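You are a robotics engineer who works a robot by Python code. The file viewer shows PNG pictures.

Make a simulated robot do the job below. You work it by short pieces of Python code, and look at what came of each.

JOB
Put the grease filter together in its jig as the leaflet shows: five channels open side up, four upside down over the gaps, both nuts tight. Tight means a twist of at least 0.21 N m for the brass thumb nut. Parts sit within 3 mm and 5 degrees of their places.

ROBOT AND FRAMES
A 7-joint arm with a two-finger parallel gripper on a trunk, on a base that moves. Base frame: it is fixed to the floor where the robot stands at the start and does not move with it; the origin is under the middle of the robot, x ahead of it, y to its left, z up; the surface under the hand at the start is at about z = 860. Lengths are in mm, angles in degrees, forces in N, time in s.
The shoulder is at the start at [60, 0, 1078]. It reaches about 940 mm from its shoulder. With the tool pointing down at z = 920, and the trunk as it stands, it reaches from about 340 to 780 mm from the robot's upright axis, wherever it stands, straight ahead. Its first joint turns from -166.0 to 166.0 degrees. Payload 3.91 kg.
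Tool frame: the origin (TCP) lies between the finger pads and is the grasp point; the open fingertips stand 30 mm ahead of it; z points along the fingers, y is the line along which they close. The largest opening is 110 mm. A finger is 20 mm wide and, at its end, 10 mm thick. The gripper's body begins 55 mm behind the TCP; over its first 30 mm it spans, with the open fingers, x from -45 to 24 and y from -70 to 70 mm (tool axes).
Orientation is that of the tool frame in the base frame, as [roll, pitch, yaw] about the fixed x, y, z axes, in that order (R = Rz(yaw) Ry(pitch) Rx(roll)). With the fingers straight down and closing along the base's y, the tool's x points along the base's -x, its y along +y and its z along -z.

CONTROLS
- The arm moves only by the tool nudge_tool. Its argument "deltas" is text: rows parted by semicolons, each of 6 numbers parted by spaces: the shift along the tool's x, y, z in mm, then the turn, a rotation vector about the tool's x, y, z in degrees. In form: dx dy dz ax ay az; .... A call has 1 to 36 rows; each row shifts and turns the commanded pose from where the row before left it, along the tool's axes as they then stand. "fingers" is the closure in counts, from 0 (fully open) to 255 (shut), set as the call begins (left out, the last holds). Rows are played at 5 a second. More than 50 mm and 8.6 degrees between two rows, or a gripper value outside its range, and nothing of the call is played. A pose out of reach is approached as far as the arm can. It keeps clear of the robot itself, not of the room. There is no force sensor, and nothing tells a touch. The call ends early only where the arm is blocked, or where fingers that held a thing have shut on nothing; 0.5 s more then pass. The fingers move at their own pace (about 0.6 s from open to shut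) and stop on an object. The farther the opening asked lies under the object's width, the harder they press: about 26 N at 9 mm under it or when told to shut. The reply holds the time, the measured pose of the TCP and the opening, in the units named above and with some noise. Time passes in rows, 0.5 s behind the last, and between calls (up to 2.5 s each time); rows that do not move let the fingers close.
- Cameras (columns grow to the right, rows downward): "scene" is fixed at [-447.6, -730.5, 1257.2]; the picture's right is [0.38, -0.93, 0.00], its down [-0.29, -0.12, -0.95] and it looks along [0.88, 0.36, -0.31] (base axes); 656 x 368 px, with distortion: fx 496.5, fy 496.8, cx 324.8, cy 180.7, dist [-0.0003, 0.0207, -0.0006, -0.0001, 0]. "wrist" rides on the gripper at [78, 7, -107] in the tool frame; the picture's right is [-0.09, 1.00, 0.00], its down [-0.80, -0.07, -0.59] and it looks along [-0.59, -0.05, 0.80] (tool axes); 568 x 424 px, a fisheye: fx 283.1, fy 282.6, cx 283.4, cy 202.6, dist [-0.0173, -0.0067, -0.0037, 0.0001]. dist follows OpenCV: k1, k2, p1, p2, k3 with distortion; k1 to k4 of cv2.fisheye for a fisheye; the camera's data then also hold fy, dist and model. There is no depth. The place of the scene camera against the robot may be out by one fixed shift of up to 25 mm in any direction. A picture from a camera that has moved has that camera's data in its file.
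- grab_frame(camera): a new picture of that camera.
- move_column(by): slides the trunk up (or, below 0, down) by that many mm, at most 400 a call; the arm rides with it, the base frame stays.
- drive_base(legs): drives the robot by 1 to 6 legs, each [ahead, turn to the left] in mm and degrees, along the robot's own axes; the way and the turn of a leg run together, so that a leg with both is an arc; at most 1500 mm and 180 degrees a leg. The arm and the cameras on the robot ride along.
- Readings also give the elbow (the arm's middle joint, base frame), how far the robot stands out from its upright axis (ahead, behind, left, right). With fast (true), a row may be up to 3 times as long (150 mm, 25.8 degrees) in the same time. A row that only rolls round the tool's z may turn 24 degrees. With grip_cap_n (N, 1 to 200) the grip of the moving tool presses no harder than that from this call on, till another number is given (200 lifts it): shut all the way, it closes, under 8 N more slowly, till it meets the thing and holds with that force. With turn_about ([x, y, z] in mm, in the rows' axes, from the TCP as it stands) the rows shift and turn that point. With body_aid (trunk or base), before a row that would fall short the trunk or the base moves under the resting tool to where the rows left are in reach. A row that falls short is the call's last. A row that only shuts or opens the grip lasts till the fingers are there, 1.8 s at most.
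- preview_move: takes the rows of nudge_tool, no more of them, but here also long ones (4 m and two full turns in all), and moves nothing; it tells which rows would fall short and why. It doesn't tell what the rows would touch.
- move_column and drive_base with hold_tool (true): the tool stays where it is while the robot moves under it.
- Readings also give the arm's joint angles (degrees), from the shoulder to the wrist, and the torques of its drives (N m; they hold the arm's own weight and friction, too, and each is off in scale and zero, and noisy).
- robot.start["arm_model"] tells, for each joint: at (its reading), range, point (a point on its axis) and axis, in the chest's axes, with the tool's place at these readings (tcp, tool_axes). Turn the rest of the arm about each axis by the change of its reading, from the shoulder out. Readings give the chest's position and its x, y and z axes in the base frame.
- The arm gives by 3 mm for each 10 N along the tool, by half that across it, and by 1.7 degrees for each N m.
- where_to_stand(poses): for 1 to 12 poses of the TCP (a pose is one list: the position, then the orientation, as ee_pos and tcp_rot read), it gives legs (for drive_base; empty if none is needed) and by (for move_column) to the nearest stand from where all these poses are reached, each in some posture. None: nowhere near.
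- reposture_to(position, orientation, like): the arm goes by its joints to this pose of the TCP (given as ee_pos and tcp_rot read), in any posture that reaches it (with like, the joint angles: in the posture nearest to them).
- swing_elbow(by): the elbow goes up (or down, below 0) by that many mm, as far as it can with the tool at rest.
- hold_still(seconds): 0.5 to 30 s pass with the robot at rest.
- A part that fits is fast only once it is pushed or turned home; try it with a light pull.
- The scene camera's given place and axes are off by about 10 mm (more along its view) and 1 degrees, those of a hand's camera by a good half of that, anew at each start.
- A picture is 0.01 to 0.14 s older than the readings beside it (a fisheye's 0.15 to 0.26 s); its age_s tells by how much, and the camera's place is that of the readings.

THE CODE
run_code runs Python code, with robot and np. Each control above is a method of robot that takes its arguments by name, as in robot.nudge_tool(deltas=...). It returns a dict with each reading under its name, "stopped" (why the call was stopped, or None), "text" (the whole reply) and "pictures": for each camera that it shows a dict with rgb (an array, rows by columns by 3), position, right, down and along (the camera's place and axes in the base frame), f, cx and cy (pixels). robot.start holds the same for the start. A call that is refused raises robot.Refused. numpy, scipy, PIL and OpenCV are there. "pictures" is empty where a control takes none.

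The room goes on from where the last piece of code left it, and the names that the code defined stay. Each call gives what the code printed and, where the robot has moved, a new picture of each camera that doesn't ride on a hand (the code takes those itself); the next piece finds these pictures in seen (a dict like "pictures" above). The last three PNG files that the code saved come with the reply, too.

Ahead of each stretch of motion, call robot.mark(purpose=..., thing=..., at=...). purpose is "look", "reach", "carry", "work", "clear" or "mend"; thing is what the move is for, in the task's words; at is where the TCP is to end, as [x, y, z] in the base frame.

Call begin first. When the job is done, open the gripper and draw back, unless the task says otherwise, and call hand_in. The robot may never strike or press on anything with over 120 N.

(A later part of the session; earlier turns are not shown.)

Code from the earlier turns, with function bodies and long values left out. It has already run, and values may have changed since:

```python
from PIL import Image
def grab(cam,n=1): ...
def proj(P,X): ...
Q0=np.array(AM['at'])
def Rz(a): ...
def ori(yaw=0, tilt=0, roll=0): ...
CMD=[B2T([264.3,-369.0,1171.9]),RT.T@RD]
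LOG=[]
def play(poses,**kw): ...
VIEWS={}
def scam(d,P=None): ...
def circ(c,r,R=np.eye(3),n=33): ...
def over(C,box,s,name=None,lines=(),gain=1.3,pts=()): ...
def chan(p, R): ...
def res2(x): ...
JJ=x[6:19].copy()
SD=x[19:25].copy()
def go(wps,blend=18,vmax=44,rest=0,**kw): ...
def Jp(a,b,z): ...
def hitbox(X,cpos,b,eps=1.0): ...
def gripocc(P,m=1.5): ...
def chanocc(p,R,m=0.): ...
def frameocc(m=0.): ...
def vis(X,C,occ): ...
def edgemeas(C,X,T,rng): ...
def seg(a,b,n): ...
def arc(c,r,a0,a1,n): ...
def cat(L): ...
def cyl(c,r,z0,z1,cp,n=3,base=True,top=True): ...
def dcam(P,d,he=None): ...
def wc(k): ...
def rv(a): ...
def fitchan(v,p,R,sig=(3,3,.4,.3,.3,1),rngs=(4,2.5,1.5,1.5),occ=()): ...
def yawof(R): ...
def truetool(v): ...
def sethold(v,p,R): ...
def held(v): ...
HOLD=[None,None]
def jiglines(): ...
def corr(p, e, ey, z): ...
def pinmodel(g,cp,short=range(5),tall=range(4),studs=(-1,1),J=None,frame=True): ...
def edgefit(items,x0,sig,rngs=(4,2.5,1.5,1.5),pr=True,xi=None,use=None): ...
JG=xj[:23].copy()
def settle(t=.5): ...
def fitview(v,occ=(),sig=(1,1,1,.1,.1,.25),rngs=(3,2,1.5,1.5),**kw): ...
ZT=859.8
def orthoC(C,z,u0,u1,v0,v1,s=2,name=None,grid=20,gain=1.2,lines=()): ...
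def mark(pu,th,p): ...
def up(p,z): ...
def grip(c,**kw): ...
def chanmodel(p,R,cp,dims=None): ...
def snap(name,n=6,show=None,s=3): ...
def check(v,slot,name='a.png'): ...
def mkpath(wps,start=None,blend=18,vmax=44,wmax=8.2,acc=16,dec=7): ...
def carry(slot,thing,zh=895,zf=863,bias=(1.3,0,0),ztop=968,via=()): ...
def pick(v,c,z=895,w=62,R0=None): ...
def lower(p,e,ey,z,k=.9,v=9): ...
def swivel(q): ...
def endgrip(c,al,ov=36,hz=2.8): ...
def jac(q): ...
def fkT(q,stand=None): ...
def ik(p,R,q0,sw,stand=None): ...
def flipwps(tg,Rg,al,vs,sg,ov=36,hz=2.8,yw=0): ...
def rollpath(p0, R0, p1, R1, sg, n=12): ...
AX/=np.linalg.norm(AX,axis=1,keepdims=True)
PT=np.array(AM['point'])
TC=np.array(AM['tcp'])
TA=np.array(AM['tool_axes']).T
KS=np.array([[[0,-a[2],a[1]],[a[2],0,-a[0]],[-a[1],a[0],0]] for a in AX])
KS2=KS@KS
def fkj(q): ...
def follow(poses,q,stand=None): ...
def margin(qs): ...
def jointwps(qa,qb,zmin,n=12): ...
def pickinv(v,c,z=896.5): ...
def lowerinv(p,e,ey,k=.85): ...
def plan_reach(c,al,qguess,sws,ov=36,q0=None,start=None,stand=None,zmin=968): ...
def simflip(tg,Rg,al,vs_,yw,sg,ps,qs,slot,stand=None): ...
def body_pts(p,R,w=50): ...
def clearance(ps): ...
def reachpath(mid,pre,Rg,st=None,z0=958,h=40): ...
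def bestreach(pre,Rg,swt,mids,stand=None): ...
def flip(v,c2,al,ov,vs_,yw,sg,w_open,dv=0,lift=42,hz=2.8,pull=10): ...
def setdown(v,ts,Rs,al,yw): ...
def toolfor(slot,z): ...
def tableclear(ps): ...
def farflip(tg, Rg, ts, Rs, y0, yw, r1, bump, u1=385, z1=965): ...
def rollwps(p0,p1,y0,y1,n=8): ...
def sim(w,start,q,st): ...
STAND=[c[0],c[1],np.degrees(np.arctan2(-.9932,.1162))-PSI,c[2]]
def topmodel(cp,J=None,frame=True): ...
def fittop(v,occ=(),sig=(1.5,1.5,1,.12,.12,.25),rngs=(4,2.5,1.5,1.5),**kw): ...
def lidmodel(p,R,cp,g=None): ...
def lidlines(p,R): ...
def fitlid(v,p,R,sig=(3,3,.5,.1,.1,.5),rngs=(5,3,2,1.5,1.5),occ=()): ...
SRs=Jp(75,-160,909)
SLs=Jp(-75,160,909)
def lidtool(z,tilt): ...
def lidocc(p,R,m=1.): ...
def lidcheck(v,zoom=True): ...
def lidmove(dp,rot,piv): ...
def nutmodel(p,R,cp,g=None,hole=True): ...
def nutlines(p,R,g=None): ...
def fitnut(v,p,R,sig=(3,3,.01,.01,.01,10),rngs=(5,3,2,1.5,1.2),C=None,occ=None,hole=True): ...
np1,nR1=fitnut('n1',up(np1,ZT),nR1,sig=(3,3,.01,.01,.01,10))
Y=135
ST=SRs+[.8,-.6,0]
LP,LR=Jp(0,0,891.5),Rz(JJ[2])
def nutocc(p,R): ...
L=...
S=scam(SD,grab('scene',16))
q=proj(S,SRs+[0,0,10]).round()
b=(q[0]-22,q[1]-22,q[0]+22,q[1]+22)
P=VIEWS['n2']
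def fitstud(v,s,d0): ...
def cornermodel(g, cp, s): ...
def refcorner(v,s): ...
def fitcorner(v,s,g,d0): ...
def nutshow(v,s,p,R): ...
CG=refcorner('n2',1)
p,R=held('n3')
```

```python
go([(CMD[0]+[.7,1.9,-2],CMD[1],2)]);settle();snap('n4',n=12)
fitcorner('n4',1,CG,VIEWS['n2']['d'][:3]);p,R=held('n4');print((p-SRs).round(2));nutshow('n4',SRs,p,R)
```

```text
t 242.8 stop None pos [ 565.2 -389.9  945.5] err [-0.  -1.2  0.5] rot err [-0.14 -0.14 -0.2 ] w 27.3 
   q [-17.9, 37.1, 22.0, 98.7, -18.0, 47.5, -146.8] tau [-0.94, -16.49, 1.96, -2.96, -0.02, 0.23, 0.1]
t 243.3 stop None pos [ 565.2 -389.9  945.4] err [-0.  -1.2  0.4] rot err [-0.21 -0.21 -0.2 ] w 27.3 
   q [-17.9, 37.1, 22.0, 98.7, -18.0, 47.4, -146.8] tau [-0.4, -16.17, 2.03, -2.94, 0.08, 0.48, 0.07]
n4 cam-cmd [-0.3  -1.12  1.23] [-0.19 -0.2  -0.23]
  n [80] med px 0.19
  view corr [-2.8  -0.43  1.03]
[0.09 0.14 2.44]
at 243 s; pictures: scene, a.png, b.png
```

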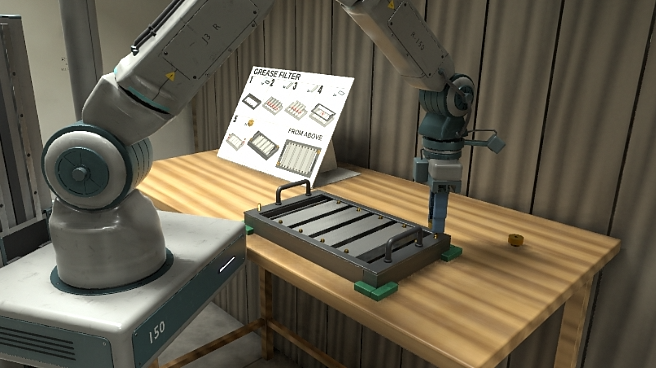

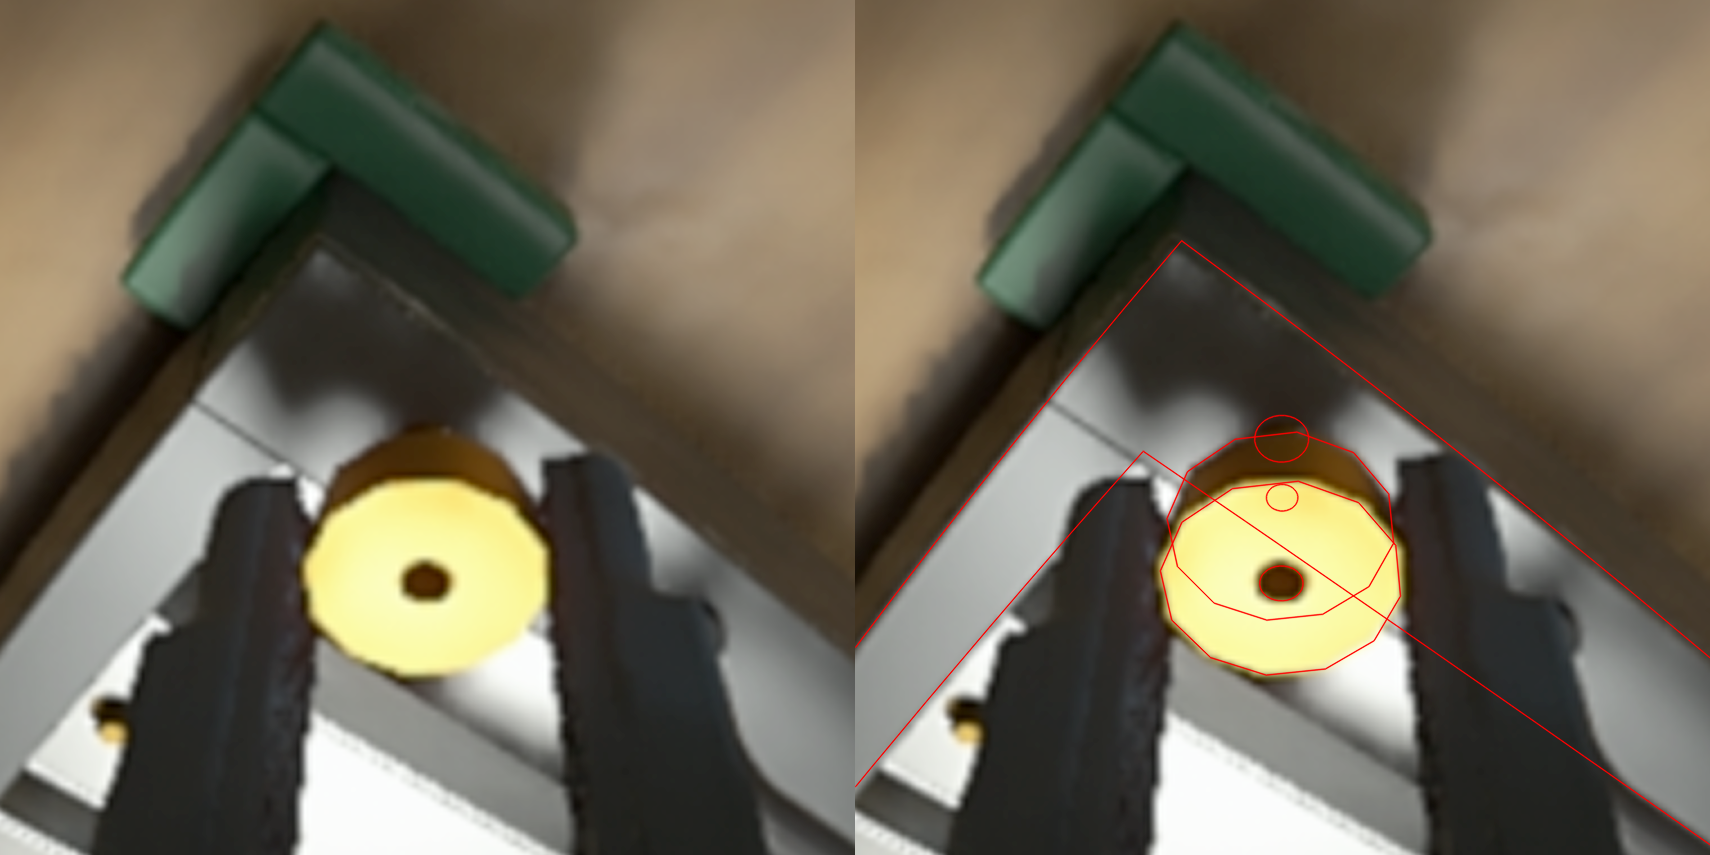

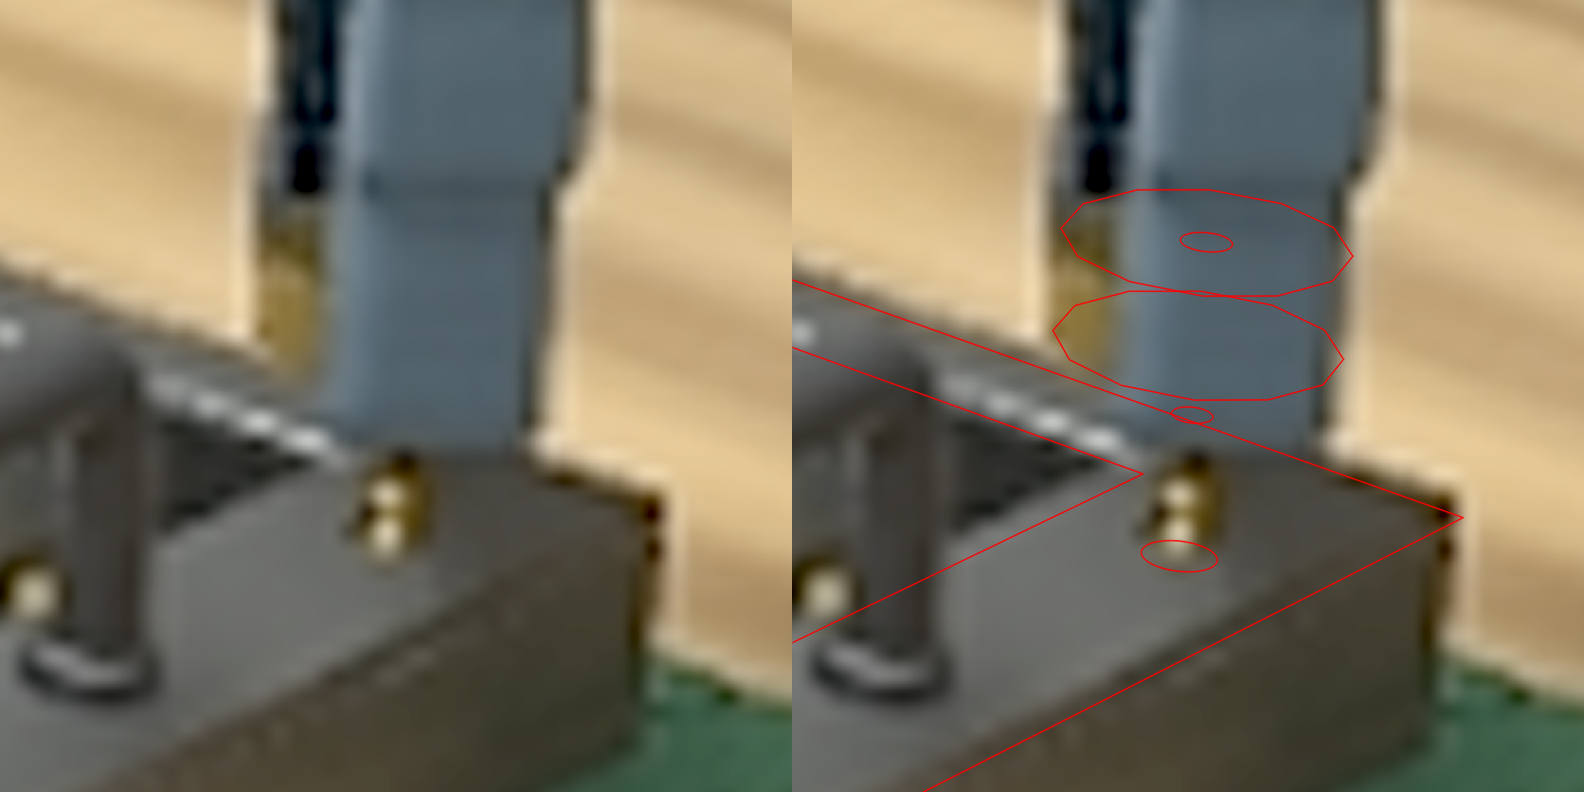

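```python
go([(CMD[0]+[0,0,-4],CMD[1],2)]);settle();snap('n5',n=12)
fitcorner('n5',1,CG,VIEWS['n2']['d'][:3]);p,R=held('n5');print((p-SRs).round(2));nutshow('n5',SRs,p,R)
```

```text
t 244.2 stop None pos [ 565.7 -390.2  942.4] err [ 0.5 -1.5  1.4] rot err [-0.14 -0.   -0.2 ] w 27.3 
   q [-18.0, 37.5, 21.9, 98.7, -18.2, 47.2, -146.7] tau [-0.81, -17.09, 2.16, -3.83, 0.0, 0.36, 0.09]
t 244.7 stop None pos [ 565.7 -390.2  942.6] err [ 0.5 -1.5  1.6] rot err [-0.14 -0.   -0.2 ] w 27.3 
   q [-18.0, 37.5, 21.9, 98.6, -18.2, 47.2, -146.7] tau [-0.49, -17.98, 2.38, -4.1, 0.04, 0.35, 0.08]
n5 cam-cmd [-0.47 -2.11  1.81] [-0.18 -0.   -0.22]
  n [78] med px 0.17
  view corr [-2.4  -0.24  0.97]
[ 0.51 -0.09 -1.03]
at 245 s; pictures: scene, a.png, b.png
```

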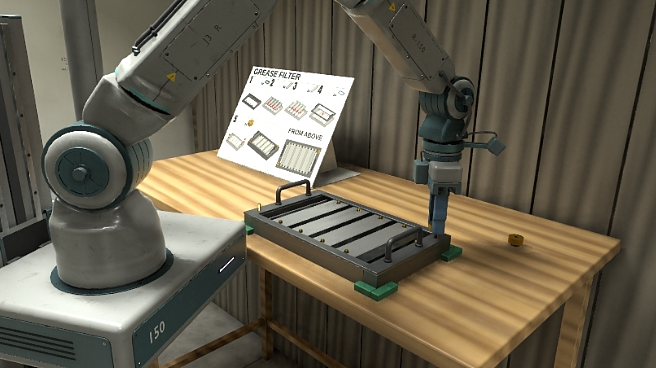

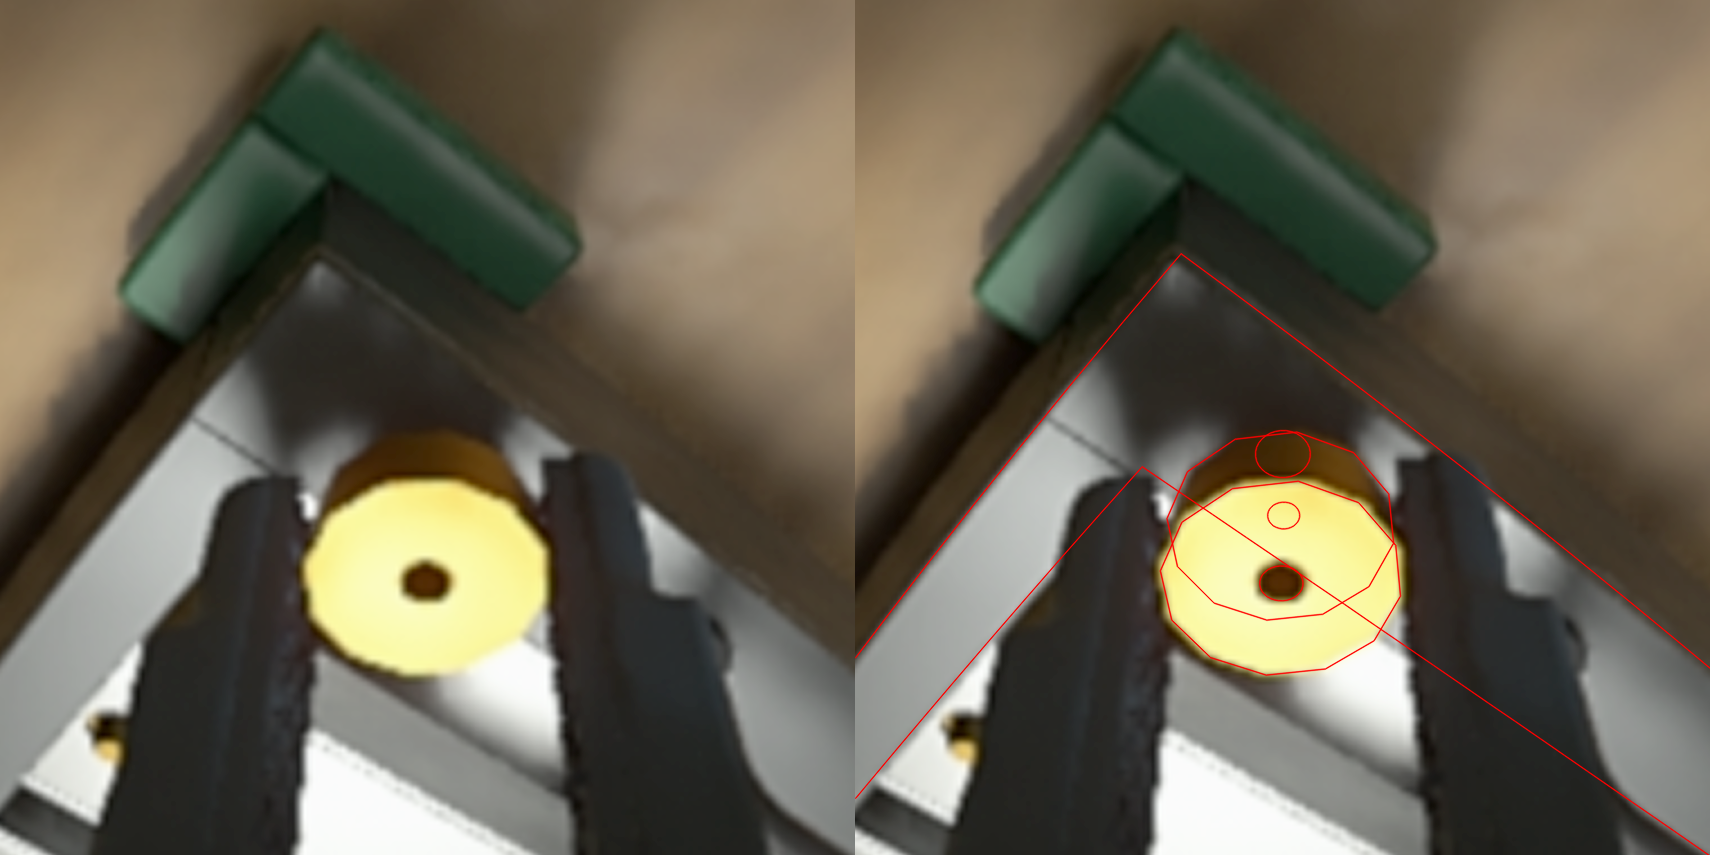

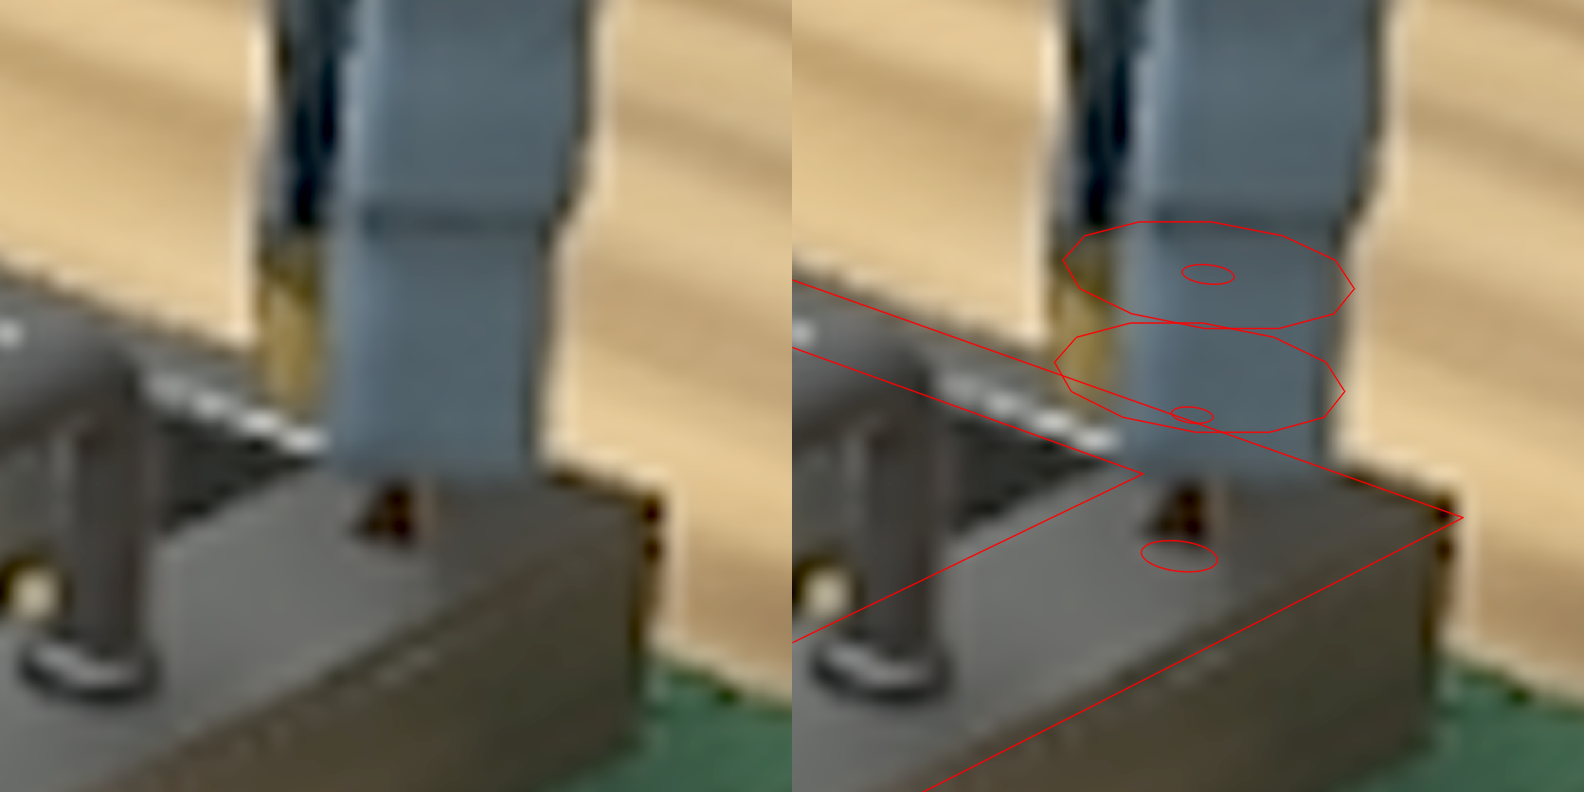

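```python
go([(CMD[0]+[0,-.2,-5],CMD[1],2.5)]);settle();snap('n6',n=12)
fitcorner('n6',1,CG,VIEWS['n2']['d'][:3]);p,R=held('n6');print((p-SRs).round(2));nutshow('n6',SRs,p,R)
```

```text
t 245.6 stop None pos [ 565.  -390.   936.9] err [-0.2 -1.1  0.9] rot err [-0.28  0.   -0.3 ] w 27.3 
   q [-18.3, 37.9, 21.7, 98.8, -18.6, 46.6, -146.3] tau [-2.01, -16.55, 3.39, -3.42, 0.59, 0.4, 0.03]
t 246.1 stop None pos [ 564.9 -390.   936.6] err [-0.3 -1.1  0.6] rot err [-0.14 -0.   -0.2 ] w 27.3 
   q [-18.2, 37.9, 21.7, 98.8, -18.5, 46.5, -146.4] tau [-1.39, -16.66, 2.7, -3.39, 0.33, 0.42, 0.09]
n6 cam-cmd [ 0.09 -0.47  1.74] [-0.19 -0.19 -0.11]
  n [76] med px 0.2
  view corr [-2.11 -0.63  0.86]
[ 0.76  0.   -6.49]
at 246 s; pictures: scene, a.png, b.png
```

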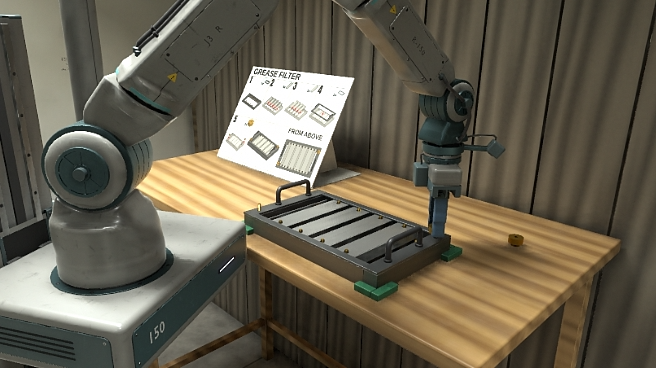

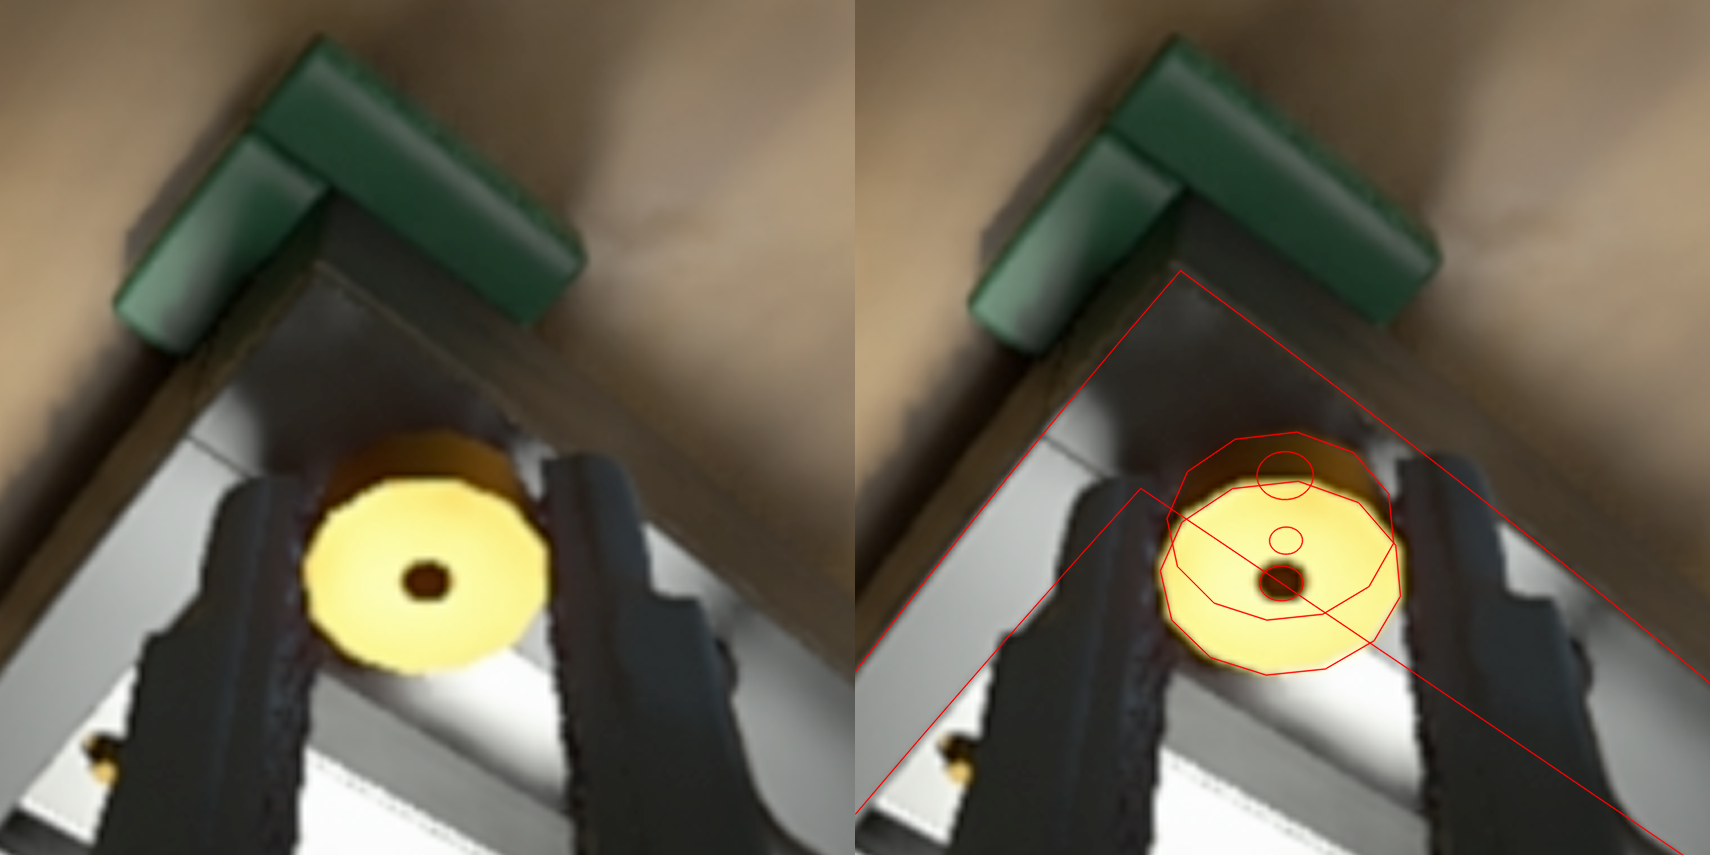

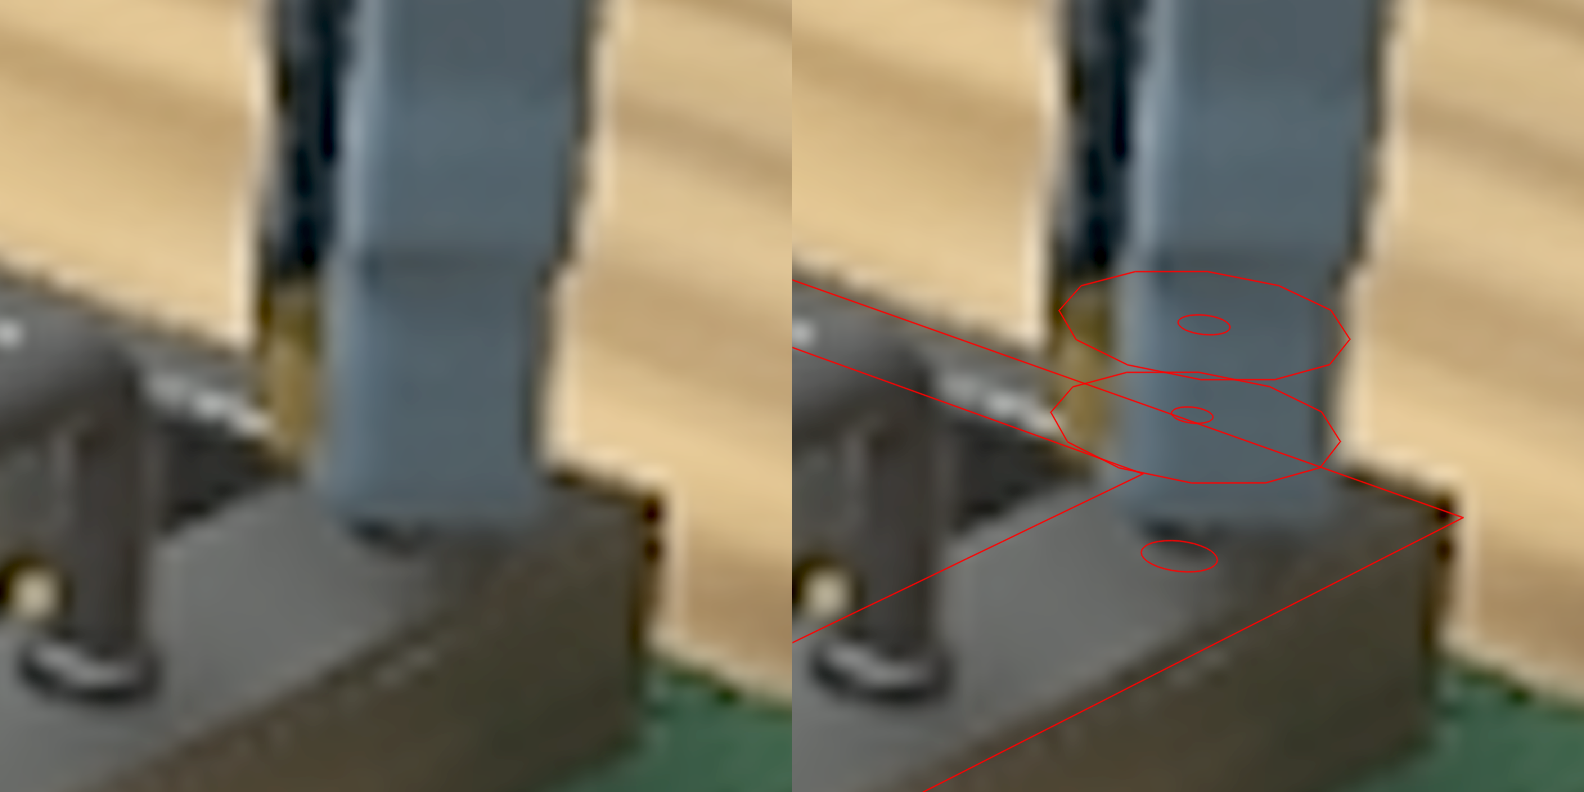

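```python
def chain(q):
    R=np.eye(3);t=np.zeros(3);P=np.zeros((7,3));A=np.zeros((7,3));d=np.radians(np.array(q,float)-Q0);Rs=[]
    for i in range(7):
        P[i]=R@PT[i]+t;A[i]=R@AX[i];Ri=np.eye(3)+np.sin(d[i])*KS[i]+(1-np.cos(d[i]))*KS2[i];t=R@(PT[i]-Ri@PT[i])+t;R=R@Ri;Rs.append(R)
    return P/1e3,A,Rs,(R@TC+t)/1e3,R@TA
def greg(q):
    P,A,Rs,_,_=chain(q);Y=np.zeros((7,28));z=np.array([0,0,9.81])
    for i in range(7):
        for j in range(i,7):
            Y[i,4*j]=A[i]@np.cross(P[j]-P[i],z)
            for k in range(3):Y[i,4*j+1+k]=A[i]@np.cross(Rs[j][:,k],z)*.1
    return Y
Ys=np.array([greg(l[5]) for l in LOG[:-6]]);Ts=np.array([l[6] for l in LOG[:-6]]);print(Ys.shape)
TS=np.array([.3,.3,.2,.2,.08,.08,.03])
from scipy.optimize import least_squares
f=lambda x:np.r_[(((Ys@x[:28])*(1+x[28:35])+x[35:]-Ts)/TS).ravel(),x[:28]/20,x[28:35]/.05]
GX=least_squares(f,np.r_[np.ones(28)*.1,np.zeros(14)],loss='soft_l1').x;GX=least_squares(f,GX,loss='cauchy').x
E=(Ys@GX[:28])*(1+GX[28:35])+GX[35:]-Ts;print('mad',(1.48*np.median(abs(E),0)).round(3),'scale',GX[28:35].round(3),'off',GX[35:].round(3))
def wrench(q,tau):
    # force the hand exerts at the nut (table axes) and clockwise twist
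    e=(np.array(tau)-GX[35:])/(1+GX[28:35])-greg(q)@GX[:28];P,A,Rs,p,R=chain(q);p=p+R[:,2]*.03
    J=np.c_[np.cross(A,p-P),A@R[:,2]];w=np.linalg.lstsq(J/TS[:,None],e/TS,rcond=None)[0];return np.r_[Rz(STAND[2])@w[:3],w[3]]
for l in LOG[-20:]: print(l[2].round(1),wrench(l[5],l[6]).round(2))
r=robot.grab_frame(camera='wrist');print([k for k in r],r['text'][:600])
```

```text
(139, 7, 28)
mad [0.35  0.429 0.175 0.259 0.063 0.086 0.025] scale [ 0.    -0.011  0.002 -0.13   0.208  0.01  -0.   ] off [-0.147  0.468  0.107  0.639 -0.11   0.13   0.063]
[ 508.9 -390.6  942. ] [-0.65  1.84  2.69  0.01]
[ 509.2 -390.6  942. ] [-0.96  1.88  3.82  0.01]
[ 509.8 -390.9  931.3] [-0.56 -1.59 -8.68 -0.02]
[ 509.8 -390.9  931.3] [-0.89 -1.   -6.5   0.03]
[ 508.1 -391.4  928.3] [-0.13  0.34 -0.07 -0.01]
[ 643.8 -449.2  921.8] [-0.08 -0.06  0.11  0.  ]
[ 643.6 -449.1  922.1] [-0.1   0.02 -0.    0.02]
[ 642.6 -453.1  894.4] [ 0.04  0.12  0.26 -0.03]
[ 642.2 -451.7  895. ] [-0.27 -0.07 -0.16 -0.02]
[ 642.1 -451.7  895. ] [-0.14 -0.09 -0.62  0.02]
[ 564.3 -391.6  963.7] [ 0.14 -0.16  0.17  0.06]
[ 564.3 -391.7  964. ] [-0.19  0.27  0.94  0.02]
[ 563.4 -391.7  946.6] [ 0.19 -0.15 -0.66 -0.01]
[ 563.3 -391.9  946.7] [-0.08  0.12  1.   -0.  ]
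[ 565.2 -389.9  945.5] [-1.04  1.26 -1.84  0.02]
[ 565.2 -389.9  945.4] [-1.84  1.52 -1.54  0.  ]
[ 565.7 -390.2  942.4] [-1.14  1.18  0.35  0.02]
[ 565.7 -390.2  942.6] [-1.22  1.24  1.97  0.01]
[ 565.  -390.   936.9] [-0.7   3.75 -0.07 -0.03]
[ 564.9 -390.   936.6] [-1.12  2.57 -0.27  0.02]
['stopped', 'text', 'taken', 'pictures'] taken
at 246 s; pictures: none, as the robot has not moved
```

```python
def W(n=1): 
    w=np.mean([wrench(l[5],l[6]) for l in LOG[-n:]],0);print('  force',w[:3].round(1),'twist',w[3].round(3));return w
go([(CMD[0]+[.15,-.45,-6],CMD[1],2.5)]);settle();W(2);snap('n7',n=12)
fitcorner('n7',1,CG,VIEWS['n2']['d'][:3]);p,R=held('n7');print((p-SRs).round(2));nutshow('n7',SRs,p,R)
```

```text
t 246.9 stop None pos [ 564.  -389.1  935.3] err [-1.4  0.2  5.3] rot err [-0.35 -0.35 -0.2 ] w 27.3 
   q [-18.2, 38.2, 21.6, 98.7, -18.7, 46.3, -146.3] tau [-2.2, -10.34, 1.92, -0.68, 0.27, 0.01, 0.09]
t 247.4 stop None pos [ 564.  -389.1  935.3] err [-1.4  0.2  5.3] rot err [-0.28 -0.28 -0.2 ] w 27.3 
   q [-18.2, 38.1, 21.7, 98.7, -18.7, 46.3, -146.3] tau [-1.95, -11.08, 2.06, -0.78, 0.35, 0.1, 0.07]
  force [  0.4   2.6 -12.9] twist 0.002
n7 cam-cmd [-1.16 -2.51  5.3 ] [-0.44 -0.28 -0.23]
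  n [76] med px 0.18
  view corr [-1.35  0.42  1.09]
[ 0.61 -0.16 -7.73]
at 247 s; pictures: scene, a.png, b.png
```

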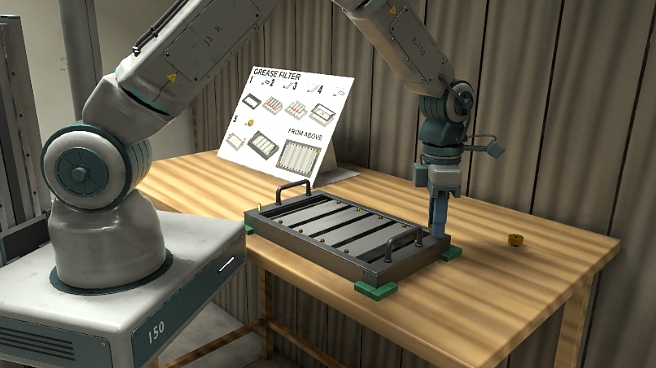

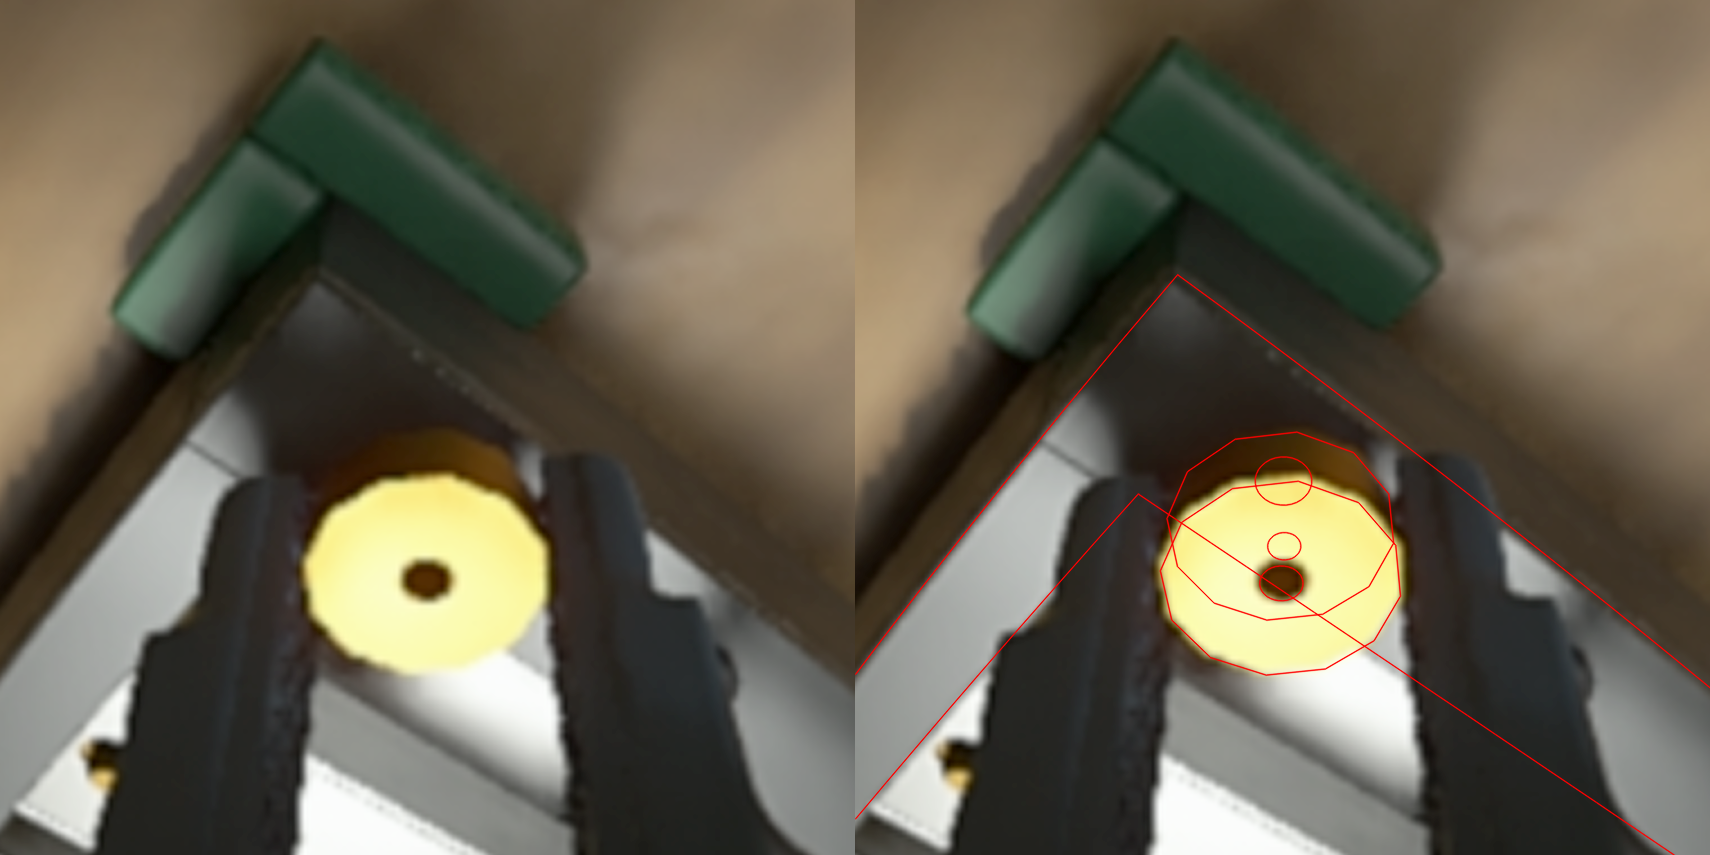

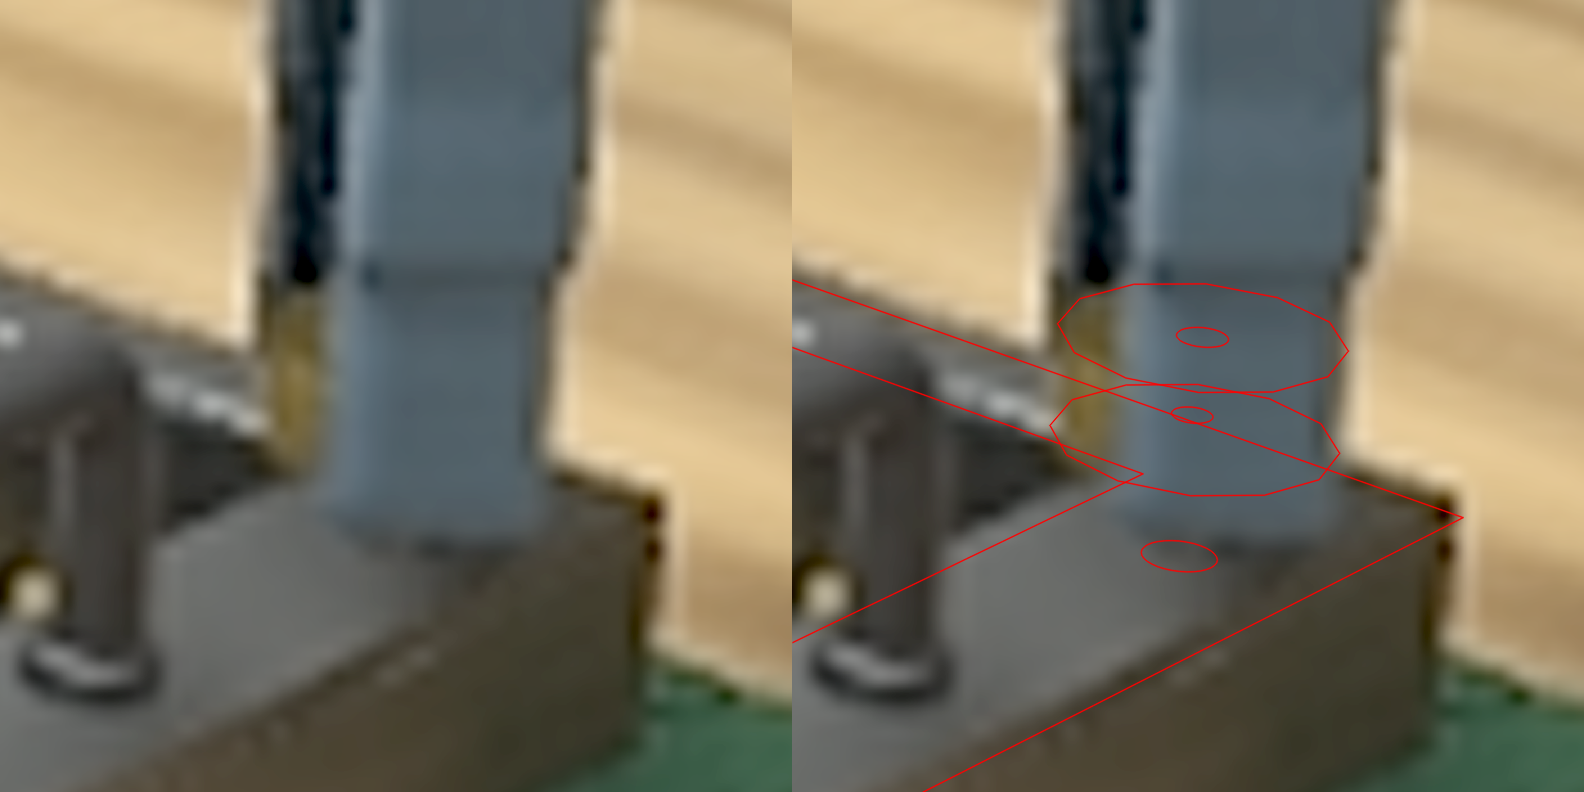

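```python
for v in('n6','n7'): fitnut(v,*held(v),sig=(1,1,.5,3,3,3),rngs=(2,1.5,1.2))
YAW=135.
def turn(by,dp=(0,0,0),step=23.5,**kw):
    global YAW
    n=int(np.ceil(abs(by)/step));p0=CMD[0].copy()
    play([(p0+np.array(dp)*(i+1)/n,ori(YAW+by*(i+1)/n)) for i in range(n)],**kw);YAW+=by
mark('work','first brass thumb nut',up(SRs,928))
try: turn(-90,(0,-.3,1.2))
except robot.Refused as e: print(e)
W()
```

```text
n [79] med px 0.29
  nut [ 565.05 -390.81  903.15] [ -1.93  -0.48 164.47] x [ 0.65 -0.32  0.63  2.23  0.09 -3.07]
  n [74] med px 0.29
  nut [ 564.46 -391.1   901.81] [ -1.75  -1.56 165.31] x [ 0.45 -0.5   0.53  2.58  1.41 -2.14]
t 248.6 stop None pos [ 566.5 -389.4  935.6] err [1.2 0.2 4.4] rot err [-0.35 -0.21  0.3 ] w 27.3 
   q [-34.2, 36.3, -0.3, 98.7, 0.0, 44.7, -71.5] tau [-0.75, -12.47, 0.1, -0.93, 0.0, 1.21, 0.11]
  force [-4.   2.4 -7.5] twist 0.046
at 249 s; pictures: scene
```

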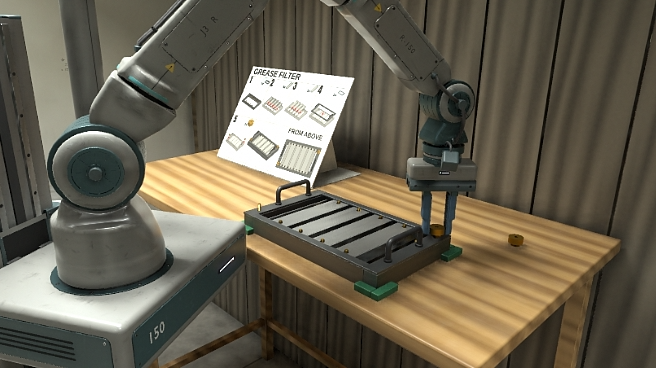

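```python
def look(v,s=SRs):
    snap(v,n=10);S=scam(SD,grab('scene',16));VIEWS[v]['S']=S;q=proj(S,s+[0,0,-2]).round();b=(q[0]-18,q[1]-18,q[0]+18,q[1]+18)
    p,R=held(v);L=nutlines(p,R)
    Image.fromarray(np.hstack([over(S,b,20,None,[],1.6),over(wc(v),(194,90,374,270),4,None,L,1.3)])).save('a.png')
look('n8')
```

```text
n8 cam-cmd [0.69 1.07 4.29] [-0.36 -0.2   0.32]
at 249 s; pictures: a.png
```

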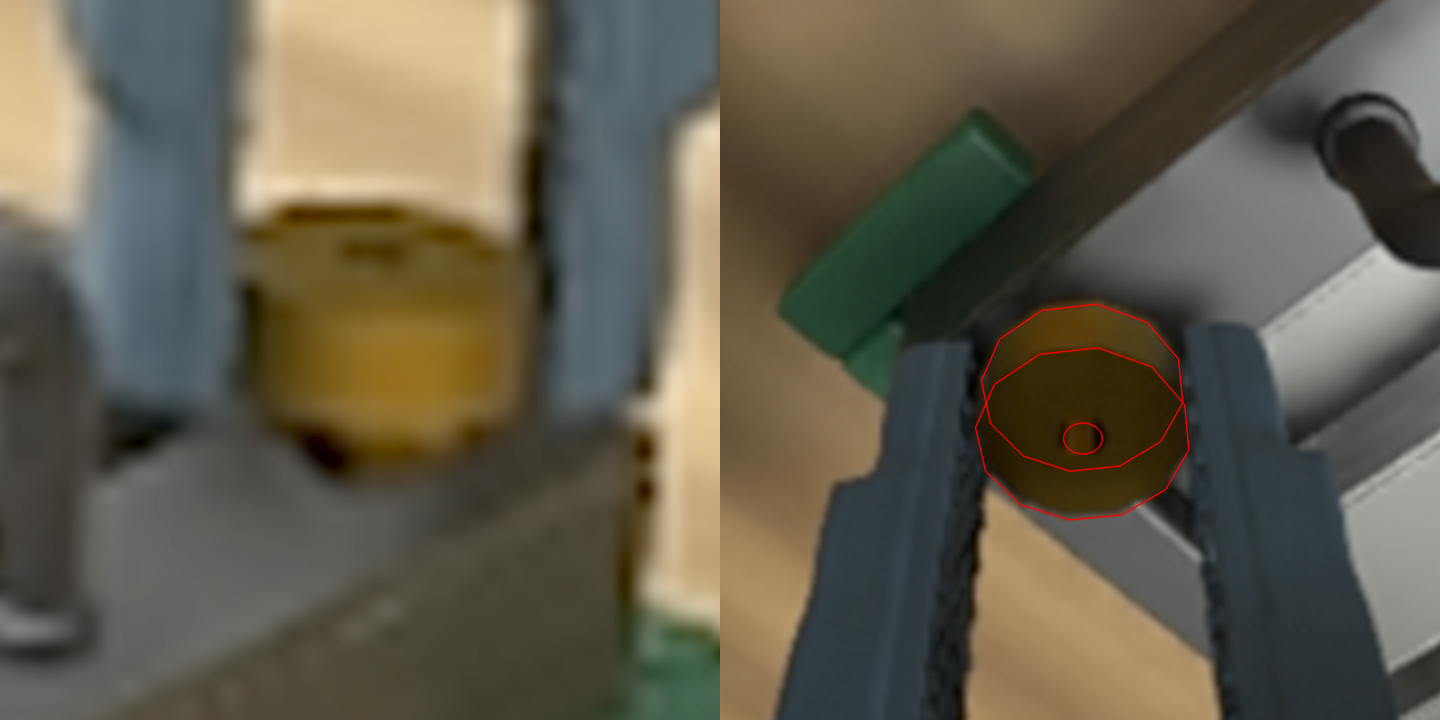

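```python
AXC=np.array([565.7,-390.1]);OFF=np.array([.5,0,0])
def turn(by,z=None,step=23.5,**kw):
    global YAW
    n=int(np.ceil(abs(by)/step));c0=CMD[0]+CMD[1]@OFF;c1=np.r_[AXC,c0[2] if z is None else z];ps=[]
    for i in range(n):
        s=(i+1)/n;R=ori(YAW+by*s);ps.append((c0+(c1-c0)*s-R@OFF,R))
    play(ps,**kw);YAW+=by;return W()
w=turn(-117,931)
if w[3]<.15: turn(-117,930.5)
look('n9')
```

```text
t 250.3 stop None pos [ 565.  -391.8  934.6] err [-0.8 -1.2  3.6] rot err [-0.6  -0.09 -0.  ] w 27.3 
   q [-55.6, 40.1, -30.1, 98.5, 25.1, 47.9, 26.3] tau [-2.85, -12.85, -0.29, -1.41, 0.36, 1.02, 0.12]
  force [-1.5  4.1 -7.7] twist 0.054
t 251.7 stop None pos [ 565.7 -390.4  934.9] err [ 0.5 -0.4  4.4] rot err [-0.46 -0.33  0.1 ] w 27.3 
   q [-71.5, 50.6, -55.9, 98.9, 48.8, 57.8, 126.1] tau [-1.74, -12.95, -1.9, -1.69, 0.26, 0.77, 0.11]
  force [-0.3  3.1 -8.3] twist 0.047
n9 cam-cmd [-0.13 -0.55  3.56] [-0.42 -0.31  0.13]
at 252 s; pictures: scene, a.png
```

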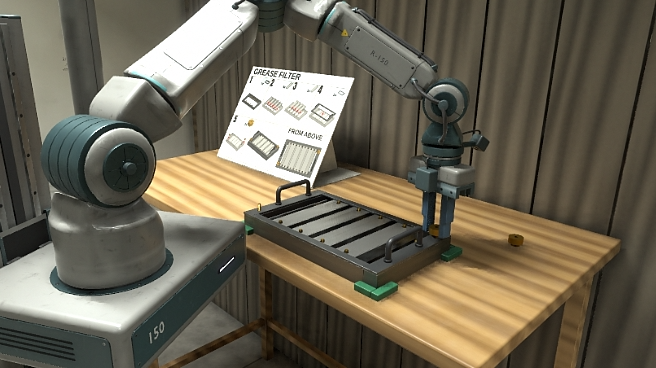

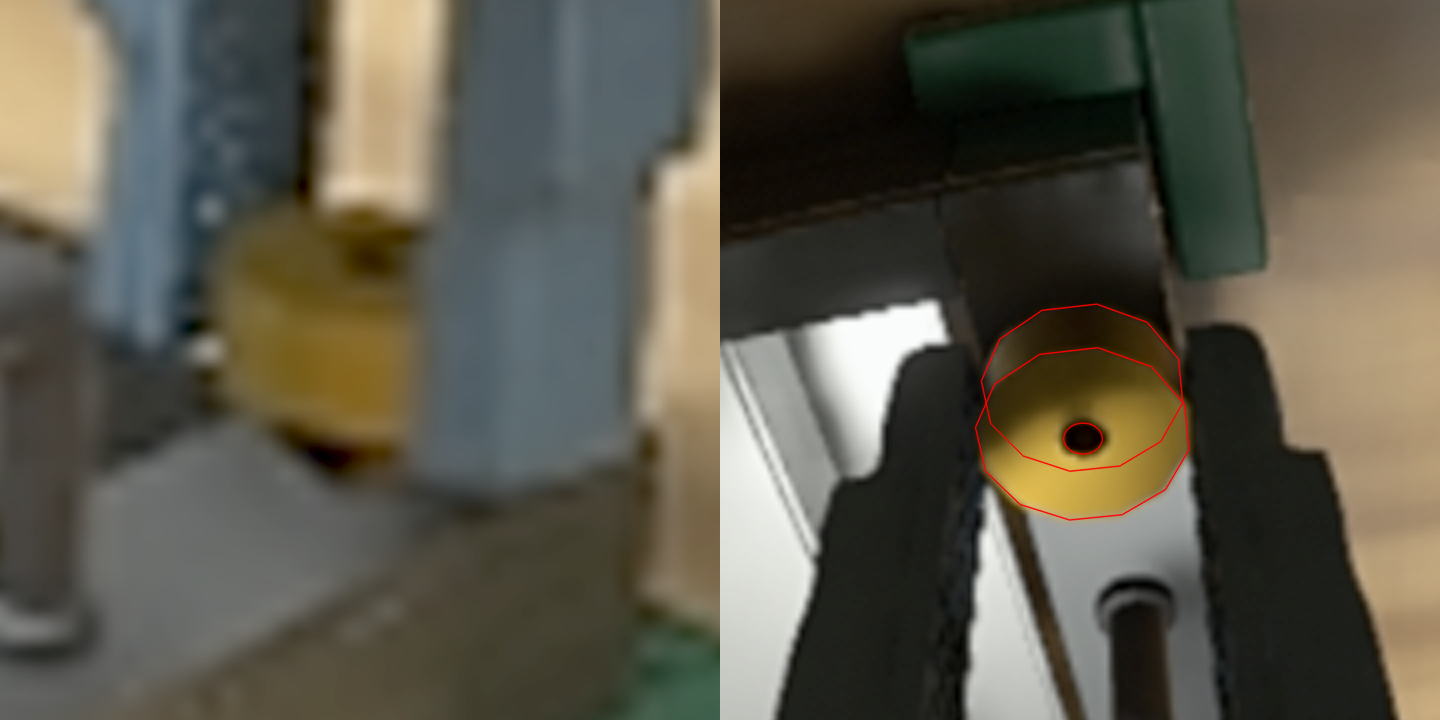

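```python
AXC+=[.15,-.5]
turn(-36,931)
go([(up(CMD[0],937),CMD[1],4)]);W();look('n10')
```

```text
t 252.5 stop None pos [ 565.9 -390.   934.8] err [0.4 0.2 3.8] rot err [-0.64 -0.21 -0.  ] w 27.3 
   q [-74.4, 54.3, -61.7, 98.9, 54.1, 61.4, 158.9] tau [-1.71, -13.71, -3.36, -1.16, -0.07, 0.64, 0.13]
  force [-1.4  2.4 -6.5] twist 0.069
t 253.2 stop None pos [ 566.  -390.1  934.8] err [ 0.5  0.2 -2.2] rot err [-0.35 -0.07 -0.1 ] w 27.3 
   q [-74.8, 54.8, -62.6, 98.9, 54.8, 62.1, 158.6] tau [-0.89, -20.28, -7.11, -4.75, 0.3, 0.04, 0.06]
  force [1.4 1.  7.4] twist -0.005
n10 cam-cmd [-0.12 -0.47 -2.  ] [-0.4  -0.1  -0.13]
at 253 s; pictures: scene, a.png
```

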